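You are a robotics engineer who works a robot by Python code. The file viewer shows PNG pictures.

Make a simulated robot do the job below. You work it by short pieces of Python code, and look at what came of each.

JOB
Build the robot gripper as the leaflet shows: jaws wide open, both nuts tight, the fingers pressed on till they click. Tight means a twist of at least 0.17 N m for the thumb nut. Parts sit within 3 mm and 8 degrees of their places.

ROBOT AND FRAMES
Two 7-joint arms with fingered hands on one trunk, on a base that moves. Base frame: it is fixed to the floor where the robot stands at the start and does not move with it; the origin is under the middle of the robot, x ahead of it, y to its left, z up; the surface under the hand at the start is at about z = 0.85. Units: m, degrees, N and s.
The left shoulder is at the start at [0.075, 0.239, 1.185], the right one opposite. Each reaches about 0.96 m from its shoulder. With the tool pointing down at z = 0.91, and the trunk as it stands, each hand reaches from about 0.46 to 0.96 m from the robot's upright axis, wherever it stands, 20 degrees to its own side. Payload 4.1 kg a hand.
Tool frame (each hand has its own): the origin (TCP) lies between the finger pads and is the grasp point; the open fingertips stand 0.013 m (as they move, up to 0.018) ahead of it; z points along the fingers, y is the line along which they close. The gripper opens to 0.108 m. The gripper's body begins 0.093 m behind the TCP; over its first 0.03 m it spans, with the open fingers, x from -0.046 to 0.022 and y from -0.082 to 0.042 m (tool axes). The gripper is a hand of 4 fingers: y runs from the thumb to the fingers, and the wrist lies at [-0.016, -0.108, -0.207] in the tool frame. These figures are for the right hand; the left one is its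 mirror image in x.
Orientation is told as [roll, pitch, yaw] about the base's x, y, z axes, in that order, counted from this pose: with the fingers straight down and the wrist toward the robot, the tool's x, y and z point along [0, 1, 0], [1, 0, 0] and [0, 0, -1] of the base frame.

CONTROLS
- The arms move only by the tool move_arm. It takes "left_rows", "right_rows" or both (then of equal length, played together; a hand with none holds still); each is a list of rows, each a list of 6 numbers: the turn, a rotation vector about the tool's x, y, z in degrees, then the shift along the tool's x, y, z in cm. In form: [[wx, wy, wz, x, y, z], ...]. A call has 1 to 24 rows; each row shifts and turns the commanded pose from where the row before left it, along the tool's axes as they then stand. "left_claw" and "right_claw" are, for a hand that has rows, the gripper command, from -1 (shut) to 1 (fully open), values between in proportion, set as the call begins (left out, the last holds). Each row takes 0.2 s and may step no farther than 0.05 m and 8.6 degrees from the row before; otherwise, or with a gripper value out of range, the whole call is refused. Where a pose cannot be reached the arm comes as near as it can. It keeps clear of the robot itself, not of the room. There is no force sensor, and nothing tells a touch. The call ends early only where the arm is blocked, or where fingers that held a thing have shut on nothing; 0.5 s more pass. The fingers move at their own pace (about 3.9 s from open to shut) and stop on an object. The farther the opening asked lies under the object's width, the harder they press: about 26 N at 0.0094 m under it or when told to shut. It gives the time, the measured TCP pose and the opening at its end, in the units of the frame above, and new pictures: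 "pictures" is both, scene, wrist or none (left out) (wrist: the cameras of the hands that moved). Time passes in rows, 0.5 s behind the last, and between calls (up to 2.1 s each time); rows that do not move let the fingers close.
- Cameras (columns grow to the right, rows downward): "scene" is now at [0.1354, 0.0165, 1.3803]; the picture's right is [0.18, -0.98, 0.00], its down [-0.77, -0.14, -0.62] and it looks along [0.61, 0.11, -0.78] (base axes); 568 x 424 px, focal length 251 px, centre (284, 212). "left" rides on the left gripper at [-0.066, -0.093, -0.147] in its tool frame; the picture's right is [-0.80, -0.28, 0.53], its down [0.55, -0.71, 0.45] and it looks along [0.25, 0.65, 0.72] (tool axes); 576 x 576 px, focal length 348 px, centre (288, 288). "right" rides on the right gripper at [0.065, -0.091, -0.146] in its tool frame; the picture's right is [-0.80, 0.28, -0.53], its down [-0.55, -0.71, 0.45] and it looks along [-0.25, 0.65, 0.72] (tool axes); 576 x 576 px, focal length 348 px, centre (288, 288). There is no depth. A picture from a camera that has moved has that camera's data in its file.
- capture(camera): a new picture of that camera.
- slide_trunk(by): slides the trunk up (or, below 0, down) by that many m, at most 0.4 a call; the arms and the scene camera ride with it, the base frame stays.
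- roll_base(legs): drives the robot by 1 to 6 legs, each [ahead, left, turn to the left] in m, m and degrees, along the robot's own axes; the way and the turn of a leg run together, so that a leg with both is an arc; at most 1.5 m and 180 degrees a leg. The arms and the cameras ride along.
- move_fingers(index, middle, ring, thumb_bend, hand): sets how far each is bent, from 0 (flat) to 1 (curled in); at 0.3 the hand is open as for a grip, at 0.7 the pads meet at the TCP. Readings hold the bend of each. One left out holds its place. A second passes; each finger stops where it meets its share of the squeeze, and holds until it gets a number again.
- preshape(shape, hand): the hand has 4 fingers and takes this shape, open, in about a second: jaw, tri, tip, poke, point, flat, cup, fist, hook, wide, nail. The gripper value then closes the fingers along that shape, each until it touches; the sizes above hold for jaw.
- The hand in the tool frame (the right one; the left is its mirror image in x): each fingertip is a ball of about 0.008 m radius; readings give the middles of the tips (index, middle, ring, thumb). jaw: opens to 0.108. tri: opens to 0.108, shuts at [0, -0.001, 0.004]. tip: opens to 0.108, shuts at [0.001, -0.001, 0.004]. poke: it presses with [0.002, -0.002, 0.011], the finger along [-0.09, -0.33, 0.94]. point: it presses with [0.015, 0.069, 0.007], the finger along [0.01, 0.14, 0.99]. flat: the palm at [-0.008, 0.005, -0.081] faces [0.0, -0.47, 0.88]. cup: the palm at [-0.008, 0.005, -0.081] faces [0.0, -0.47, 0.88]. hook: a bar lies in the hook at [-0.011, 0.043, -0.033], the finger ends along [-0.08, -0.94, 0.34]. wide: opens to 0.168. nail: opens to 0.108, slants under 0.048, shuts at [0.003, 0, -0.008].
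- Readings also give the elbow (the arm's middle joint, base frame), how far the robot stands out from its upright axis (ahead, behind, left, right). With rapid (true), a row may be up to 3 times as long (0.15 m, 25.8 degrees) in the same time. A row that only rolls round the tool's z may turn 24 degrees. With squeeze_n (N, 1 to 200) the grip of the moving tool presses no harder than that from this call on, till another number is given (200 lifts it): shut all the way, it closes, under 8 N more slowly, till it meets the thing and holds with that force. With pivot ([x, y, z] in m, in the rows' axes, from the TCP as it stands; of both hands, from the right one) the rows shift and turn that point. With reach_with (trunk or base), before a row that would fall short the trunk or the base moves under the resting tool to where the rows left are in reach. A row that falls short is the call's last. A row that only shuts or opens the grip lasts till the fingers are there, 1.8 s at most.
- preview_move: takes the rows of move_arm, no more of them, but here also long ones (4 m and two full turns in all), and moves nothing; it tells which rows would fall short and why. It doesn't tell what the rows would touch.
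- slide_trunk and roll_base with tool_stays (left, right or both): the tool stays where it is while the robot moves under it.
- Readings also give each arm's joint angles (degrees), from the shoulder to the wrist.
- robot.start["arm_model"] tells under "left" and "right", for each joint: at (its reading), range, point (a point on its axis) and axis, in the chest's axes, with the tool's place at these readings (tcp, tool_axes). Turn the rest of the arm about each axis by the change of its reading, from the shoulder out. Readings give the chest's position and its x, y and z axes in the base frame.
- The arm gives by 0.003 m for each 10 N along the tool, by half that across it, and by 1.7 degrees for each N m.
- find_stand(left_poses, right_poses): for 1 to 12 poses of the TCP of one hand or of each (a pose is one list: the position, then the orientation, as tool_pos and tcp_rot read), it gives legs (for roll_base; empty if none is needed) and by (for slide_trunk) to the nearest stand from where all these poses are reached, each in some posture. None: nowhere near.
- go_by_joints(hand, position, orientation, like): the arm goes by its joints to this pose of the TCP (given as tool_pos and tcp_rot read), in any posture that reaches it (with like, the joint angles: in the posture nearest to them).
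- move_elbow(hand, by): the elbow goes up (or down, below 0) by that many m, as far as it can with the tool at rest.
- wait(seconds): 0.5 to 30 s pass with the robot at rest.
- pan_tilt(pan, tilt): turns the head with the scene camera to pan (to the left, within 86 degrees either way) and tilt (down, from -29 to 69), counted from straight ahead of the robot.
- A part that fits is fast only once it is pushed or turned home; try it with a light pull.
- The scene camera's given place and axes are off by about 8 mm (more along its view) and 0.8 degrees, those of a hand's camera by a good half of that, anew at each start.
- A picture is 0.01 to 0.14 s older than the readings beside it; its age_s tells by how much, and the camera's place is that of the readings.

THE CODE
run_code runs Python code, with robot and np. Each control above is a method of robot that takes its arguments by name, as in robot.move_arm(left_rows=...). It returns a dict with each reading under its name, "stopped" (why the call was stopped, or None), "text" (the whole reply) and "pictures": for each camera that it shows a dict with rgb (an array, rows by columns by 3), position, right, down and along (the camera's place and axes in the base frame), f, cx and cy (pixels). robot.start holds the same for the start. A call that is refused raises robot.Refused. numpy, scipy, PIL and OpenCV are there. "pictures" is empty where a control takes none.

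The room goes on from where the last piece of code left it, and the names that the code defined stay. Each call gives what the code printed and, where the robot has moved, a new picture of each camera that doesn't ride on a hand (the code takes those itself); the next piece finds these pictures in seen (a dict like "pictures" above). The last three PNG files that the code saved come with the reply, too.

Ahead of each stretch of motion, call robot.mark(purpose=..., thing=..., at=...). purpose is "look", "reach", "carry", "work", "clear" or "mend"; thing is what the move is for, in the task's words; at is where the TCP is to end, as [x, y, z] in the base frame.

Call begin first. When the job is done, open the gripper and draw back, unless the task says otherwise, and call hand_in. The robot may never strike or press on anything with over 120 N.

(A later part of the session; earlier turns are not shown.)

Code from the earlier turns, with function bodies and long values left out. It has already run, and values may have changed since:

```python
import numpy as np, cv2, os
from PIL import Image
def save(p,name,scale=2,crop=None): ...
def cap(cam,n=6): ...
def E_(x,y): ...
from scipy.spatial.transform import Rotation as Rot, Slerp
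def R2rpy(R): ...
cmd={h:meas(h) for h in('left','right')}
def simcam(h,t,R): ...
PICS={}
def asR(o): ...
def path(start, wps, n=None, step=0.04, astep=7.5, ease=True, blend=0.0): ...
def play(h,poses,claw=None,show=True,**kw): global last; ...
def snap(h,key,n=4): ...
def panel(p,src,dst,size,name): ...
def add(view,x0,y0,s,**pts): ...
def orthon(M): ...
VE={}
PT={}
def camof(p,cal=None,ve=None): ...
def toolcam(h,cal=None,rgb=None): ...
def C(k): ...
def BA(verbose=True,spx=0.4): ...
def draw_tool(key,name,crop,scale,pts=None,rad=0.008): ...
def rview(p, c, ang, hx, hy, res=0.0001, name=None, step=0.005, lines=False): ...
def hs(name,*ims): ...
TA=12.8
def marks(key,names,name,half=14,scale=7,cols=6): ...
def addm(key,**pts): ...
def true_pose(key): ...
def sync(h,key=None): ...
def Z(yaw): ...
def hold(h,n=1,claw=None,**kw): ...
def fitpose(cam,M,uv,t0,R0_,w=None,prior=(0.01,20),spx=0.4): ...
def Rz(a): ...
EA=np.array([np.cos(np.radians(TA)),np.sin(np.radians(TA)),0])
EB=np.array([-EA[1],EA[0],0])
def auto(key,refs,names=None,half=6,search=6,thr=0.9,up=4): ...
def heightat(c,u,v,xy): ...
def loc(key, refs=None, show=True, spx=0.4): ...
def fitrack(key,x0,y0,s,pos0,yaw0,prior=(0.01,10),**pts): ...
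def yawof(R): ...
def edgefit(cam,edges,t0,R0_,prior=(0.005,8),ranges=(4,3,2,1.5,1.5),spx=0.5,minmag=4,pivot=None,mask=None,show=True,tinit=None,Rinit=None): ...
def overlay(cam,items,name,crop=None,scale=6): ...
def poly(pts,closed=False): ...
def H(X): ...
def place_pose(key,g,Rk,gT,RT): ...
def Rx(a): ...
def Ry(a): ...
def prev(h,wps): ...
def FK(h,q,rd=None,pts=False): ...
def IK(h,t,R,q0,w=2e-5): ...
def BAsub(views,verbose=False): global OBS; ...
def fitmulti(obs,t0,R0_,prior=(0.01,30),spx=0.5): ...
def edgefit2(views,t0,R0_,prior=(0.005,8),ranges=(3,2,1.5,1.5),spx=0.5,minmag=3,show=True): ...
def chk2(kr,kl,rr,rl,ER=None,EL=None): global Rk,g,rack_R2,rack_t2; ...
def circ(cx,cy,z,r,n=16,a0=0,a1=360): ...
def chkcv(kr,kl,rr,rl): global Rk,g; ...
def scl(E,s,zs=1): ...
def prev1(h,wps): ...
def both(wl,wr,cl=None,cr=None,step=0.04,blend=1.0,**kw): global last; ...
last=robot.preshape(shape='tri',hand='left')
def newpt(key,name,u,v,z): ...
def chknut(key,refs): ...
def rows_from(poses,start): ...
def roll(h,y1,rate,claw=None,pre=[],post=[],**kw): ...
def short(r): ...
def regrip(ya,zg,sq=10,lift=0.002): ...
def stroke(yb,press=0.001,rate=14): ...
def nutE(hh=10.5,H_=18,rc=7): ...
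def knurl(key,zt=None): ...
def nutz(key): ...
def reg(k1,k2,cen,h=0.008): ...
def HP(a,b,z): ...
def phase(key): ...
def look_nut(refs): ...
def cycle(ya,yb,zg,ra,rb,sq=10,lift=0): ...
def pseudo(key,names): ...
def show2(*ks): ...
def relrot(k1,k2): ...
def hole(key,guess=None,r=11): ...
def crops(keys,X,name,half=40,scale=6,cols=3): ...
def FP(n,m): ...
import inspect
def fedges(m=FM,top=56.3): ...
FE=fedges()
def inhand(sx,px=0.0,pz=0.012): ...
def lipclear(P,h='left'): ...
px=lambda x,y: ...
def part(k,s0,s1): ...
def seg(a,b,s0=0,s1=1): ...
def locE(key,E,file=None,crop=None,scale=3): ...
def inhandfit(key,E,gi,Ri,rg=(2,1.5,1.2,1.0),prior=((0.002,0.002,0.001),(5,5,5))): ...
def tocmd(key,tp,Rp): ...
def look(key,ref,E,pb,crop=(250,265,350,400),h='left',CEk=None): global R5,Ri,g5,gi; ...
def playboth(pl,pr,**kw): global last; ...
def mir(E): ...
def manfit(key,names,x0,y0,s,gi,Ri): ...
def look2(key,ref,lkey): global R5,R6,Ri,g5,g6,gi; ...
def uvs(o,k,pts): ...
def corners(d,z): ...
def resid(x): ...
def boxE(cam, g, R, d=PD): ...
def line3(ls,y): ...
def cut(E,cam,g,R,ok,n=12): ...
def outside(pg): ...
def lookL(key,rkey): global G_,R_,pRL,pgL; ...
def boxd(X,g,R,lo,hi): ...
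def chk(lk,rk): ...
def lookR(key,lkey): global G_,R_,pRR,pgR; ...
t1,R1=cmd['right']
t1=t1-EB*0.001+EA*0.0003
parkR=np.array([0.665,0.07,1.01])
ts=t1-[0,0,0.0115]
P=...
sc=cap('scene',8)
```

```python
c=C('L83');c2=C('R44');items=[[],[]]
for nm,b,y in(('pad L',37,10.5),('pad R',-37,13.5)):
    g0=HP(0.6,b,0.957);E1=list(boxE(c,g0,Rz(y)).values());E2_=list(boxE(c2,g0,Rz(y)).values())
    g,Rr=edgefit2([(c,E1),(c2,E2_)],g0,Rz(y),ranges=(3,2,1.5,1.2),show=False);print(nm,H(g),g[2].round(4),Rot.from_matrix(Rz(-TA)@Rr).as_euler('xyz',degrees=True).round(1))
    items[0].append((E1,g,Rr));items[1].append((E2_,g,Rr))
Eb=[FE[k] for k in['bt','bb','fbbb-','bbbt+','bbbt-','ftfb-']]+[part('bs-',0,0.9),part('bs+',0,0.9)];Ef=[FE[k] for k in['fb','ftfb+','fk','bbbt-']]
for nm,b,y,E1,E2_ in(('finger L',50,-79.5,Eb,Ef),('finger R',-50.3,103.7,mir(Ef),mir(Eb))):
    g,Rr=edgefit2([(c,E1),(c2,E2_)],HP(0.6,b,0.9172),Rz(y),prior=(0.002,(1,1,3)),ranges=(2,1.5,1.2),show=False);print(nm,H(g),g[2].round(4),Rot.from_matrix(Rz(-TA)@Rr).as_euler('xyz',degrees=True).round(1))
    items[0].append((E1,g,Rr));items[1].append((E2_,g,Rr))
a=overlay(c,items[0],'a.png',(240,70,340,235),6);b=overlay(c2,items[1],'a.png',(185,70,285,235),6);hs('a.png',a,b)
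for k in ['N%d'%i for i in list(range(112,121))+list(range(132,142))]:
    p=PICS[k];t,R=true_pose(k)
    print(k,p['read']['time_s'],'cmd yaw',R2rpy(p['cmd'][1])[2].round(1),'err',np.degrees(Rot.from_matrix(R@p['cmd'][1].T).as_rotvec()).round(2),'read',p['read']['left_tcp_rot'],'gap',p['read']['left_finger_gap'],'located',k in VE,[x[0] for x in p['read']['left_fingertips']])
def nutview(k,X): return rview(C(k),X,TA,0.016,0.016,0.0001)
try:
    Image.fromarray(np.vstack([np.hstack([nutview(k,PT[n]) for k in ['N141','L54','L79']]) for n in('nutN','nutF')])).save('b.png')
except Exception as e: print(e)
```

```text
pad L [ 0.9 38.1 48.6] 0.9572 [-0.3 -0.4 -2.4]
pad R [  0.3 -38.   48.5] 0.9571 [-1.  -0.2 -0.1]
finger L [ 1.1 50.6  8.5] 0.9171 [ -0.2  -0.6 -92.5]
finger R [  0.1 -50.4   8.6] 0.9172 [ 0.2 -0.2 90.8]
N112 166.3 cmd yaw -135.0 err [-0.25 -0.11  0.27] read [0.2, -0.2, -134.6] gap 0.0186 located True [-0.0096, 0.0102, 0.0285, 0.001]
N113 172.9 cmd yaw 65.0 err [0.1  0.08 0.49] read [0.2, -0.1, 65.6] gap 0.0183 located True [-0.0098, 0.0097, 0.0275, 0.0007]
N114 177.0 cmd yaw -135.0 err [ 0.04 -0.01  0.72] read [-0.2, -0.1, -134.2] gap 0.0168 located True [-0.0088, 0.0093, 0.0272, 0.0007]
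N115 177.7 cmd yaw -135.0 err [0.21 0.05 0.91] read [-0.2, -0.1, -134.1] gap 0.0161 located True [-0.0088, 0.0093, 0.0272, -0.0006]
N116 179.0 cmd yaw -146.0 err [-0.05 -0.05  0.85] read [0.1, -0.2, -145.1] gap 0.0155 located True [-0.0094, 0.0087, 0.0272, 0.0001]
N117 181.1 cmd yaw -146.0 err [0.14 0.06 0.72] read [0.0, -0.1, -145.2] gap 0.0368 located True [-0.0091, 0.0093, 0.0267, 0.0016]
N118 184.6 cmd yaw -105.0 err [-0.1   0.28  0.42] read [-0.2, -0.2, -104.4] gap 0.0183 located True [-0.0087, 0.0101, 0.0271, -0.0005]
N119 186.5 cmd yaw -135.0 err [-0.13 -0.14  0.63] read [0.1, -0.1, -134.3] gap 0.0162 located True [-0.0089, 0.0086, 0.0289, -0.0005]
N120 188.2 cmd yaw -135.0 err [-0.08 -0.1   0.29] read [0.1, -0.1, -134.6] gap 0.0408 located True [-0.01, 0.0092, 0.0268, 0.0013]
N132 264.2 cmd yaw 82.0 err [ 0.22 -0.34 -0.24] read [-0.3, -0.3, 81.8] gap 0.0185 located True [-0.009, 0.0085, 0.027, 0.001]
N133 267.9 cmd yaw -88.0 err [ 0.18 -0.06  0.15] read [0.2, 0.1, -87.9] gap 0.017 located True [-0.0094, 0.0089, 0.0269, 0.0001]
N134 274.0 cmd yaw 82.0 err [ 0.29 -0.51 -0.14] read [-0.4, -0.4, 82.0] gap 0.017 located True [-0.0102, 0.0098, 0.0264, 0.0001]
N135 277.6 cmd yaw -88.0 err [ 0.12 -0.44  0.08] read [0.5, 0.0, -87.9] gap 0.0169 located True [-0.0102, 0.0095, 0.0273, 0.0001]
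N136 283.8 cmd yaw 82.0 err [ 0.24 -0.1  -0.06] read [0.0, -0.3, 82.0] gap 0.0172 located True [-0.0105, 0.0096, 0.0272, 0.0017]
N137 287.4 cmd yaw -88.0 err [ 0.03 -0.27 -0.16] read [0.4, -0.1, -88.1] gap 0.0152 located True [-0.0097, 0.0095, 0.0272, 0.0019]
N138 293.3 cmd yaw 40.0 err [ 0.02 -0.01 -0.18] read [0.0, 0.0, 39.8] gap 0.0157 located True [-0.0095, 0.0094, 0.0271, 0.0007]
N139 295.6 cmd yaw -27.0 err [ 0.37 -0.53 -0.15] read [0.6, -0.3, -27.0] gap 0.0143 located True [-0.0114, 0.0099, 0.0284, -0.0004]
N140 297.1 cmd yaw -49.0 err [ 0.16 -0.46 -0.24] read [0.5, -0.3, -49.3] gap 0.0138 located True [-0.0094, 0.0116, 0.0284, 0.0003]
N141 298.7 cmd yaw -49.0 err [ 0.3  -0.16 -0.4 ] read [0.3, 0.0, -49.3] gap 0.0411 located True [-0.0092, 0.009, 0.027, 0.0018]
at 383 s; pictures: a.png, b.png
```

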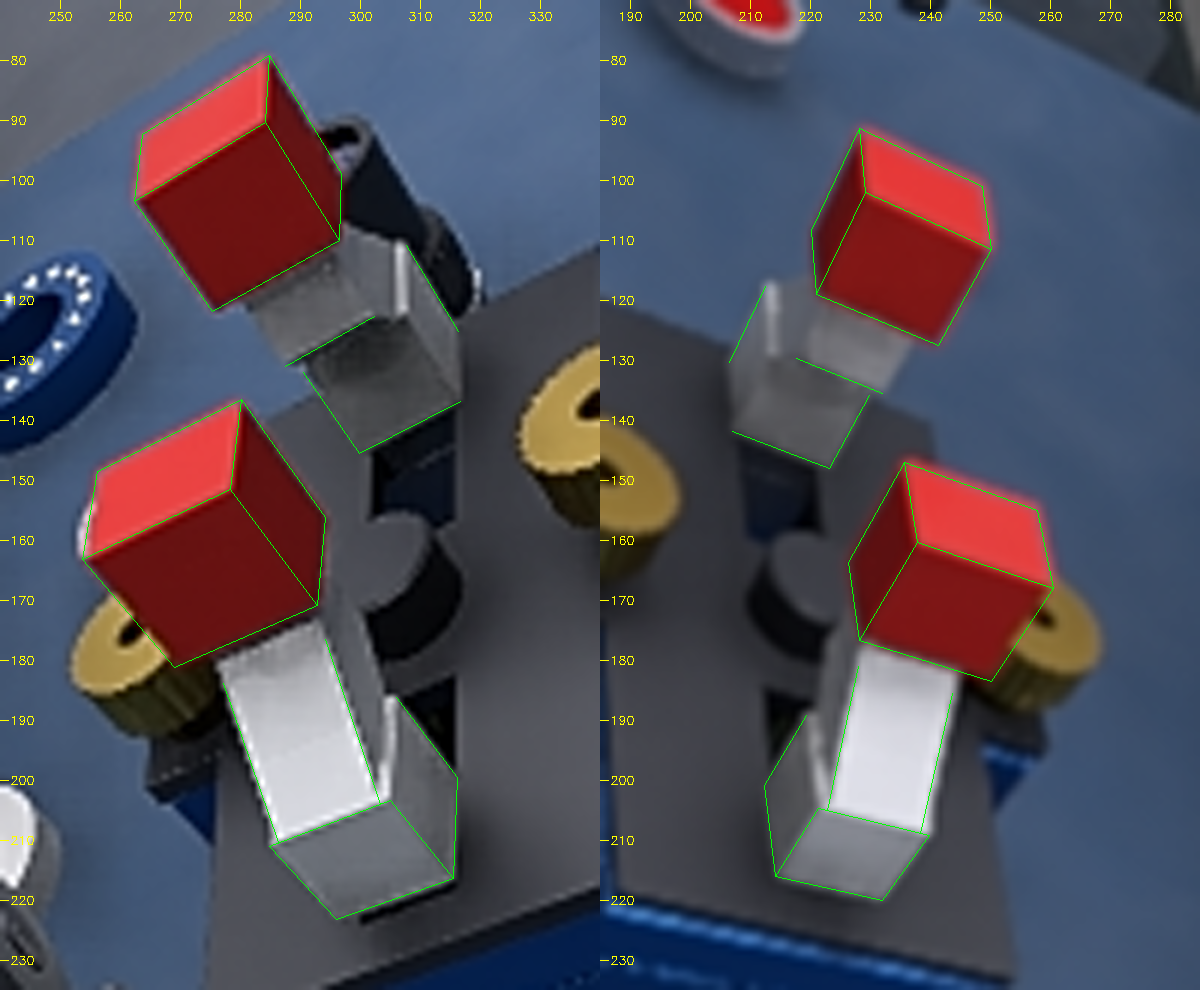

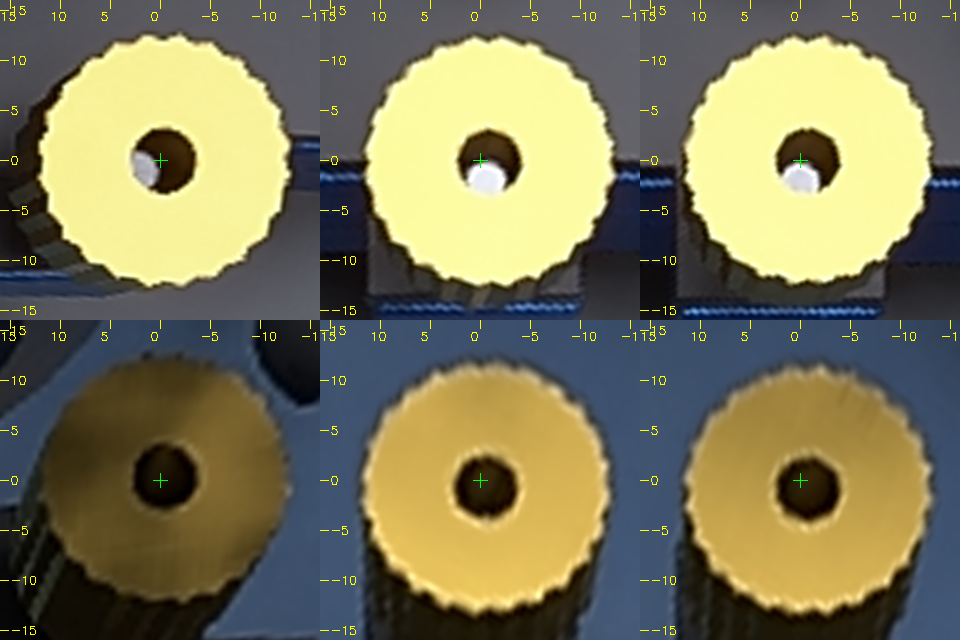

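```python
import linecache
ks=sorted([k for k in linecache.cache if str(k).startswith('code')],key=lambda k:int(k[4:]))
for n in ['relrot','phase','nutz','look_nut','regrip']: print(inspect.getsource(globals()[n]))
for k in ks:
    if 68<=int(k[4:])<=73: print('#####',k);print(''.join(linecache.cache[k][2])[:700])
for a,b in[('N116','N117'),('N119','N120'),('N140','N141'),('N114','N115')]: print(a,b,relrot(a,b))
for k in ['N%d'%i for i in list(range(110,121))+list(range(132,142))]:
    try: print(k,R2rpy(PICS[k]['cmd'][1])[2].round(0),np.round(phase(k),1),np.round(nutz(k),4))
    except Exception as e: print(k,e)
```

```text
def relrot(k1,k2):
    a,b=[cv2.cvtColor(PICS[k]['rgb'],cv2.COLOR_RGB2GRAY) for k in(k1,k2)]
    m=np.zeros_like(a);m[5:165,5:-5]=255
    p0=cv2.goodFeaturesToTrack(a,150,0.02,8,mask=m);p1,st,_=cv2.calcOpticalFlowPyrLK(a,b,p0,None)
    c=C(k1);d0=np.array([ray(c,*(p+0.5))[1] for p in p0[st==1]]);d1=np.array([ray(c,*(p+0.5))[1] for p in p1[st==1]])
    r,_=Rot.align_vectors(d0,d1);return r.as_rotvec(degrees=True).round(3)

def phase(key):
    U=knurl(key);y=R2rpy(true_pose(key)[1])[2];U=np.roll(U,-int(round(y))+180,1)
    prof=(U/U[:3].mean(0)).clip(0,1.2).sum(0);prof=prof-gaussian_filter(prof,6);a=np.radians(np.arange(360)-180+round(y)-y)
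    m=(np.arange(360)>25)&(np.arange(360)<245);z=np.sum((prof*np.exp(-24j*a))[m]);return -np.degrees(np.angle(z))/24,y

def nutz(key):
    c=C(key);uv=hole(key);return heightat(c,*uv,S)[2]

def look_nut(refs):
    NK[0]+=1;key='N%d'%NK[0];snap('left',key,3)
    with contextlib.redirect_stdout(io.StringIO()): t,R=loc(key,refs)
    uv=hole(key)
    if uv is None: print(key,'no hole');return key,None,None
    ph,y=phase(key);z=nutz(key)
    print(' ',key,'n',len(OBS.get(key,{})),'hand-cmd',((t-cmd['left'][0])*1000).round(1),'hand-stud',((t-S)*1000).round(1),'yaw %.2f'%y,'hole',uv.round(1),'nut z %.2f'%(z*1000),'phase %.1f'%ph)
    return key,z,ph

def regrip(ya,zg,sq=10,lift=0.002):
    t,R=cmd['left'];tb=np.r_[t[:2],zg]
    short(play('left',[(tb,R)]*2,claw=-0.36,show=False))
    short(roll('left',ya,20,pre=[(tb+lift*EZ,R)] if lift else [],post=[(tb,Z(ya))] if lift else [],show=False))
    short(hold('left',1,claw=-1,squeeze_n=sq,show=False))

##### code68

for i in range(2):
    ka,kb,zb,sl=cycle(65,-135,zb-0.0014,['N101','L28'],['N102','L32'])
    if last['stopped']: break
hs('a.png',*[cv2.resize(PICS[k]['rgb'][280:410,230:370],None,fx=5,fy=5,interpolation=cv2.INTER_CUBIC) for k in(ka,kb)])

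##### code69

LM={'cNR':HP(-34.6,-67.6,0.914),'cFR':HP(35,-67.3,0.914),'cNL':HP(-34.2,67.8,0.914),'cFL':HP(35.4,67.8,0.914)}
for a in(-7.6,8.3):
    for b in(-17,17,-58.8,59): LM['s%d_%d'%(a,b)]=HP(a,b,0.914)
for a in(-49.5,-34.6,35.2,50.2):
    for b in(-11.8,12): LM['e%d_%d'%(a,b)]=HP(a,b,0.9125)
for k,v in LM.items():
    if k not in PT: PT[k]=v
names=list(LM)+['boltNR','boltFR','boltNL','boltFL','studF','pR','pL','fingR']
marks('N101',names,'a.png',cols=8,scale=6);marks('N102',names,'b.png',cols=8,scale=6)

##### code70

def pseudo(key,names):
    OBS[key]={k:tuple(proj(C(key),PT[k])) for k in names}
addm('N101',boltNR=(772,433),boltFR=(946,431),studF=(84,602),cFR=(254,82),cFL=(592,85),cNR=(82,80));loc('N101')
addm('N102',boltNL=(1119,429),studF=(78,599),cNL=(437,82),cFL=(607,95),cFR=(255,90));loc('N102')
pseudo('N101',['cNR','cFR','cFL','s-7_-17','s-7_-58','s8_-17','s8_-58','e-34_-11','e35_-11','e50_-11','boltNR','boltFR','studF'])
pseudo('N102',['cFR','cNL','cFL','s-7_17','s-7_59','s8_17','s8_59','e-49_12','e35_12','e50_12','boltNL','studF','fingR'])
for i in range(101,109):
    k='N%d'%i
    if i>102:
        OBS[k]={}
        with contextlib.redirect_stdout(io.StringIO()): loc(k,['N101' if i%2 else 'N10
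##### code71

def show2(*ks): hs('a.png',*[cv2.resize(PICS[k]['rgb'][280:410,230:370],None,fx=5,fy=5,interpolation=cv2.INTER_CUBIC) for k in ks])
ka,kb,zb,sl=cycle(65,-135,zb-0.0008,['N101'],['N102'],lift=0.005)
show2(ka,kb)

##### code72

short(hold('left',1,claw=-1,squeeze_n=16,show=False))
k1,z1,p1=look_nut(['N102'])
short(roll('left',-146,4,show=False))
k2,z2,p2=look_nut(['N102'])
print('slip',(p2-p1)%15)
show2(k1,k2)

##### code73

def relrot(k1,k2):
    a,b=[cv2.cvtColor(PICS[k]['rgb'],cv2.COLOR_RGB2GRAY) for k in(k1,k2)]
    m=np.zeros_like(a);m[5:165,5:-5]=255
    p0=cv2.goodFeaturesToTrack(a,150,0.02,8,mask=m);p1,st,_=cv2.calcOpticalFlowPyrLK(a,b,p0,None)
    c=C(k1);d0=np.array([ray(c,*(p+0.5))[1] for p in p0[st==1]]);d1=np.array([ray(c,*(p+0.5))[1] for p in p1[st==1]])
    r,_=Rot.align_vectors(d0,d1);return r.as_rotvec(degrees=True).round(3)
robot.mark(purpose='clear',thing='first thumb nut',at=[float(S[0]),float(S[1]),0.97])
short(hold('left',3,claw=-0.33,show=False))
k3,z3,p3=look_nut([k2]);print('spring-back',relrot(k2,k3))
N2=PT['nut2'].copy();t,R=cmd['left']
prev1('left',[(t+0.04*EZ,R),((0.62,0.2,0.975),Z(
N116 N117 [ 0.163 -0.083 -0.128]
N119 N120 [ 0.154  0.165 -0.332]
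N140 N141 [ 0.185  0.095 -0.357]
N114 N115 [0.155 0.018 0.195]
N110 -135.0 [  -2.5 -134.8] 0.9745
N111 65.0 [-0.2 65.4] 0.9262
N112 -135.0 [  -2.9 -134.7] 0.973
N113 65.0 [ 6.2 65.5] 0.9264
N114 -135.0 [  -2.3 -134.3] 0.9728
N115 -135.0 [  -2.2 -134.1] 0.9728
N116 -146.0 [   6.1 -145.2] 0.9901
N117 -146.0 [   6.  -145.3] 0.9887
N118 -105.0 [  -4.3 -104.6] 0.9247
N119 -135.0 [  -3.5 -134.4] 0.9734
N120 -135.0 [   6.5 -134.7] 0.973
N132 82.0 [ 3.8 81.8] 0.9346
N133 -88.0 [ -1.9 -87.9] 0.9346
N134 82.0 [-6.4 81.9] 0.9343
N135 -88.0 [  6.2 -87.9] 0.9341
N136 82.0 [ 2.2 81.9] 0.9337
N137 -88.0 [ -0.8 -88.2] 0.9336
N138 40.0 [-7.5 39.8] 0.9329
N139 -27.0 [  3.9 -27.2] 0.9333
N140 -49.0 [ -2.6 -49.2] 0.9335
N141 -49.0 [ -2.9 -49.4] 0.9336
at 383 s; pictures: none, as the robot has not moved
```

Request:
hand_in()

```text
Handed in.
```

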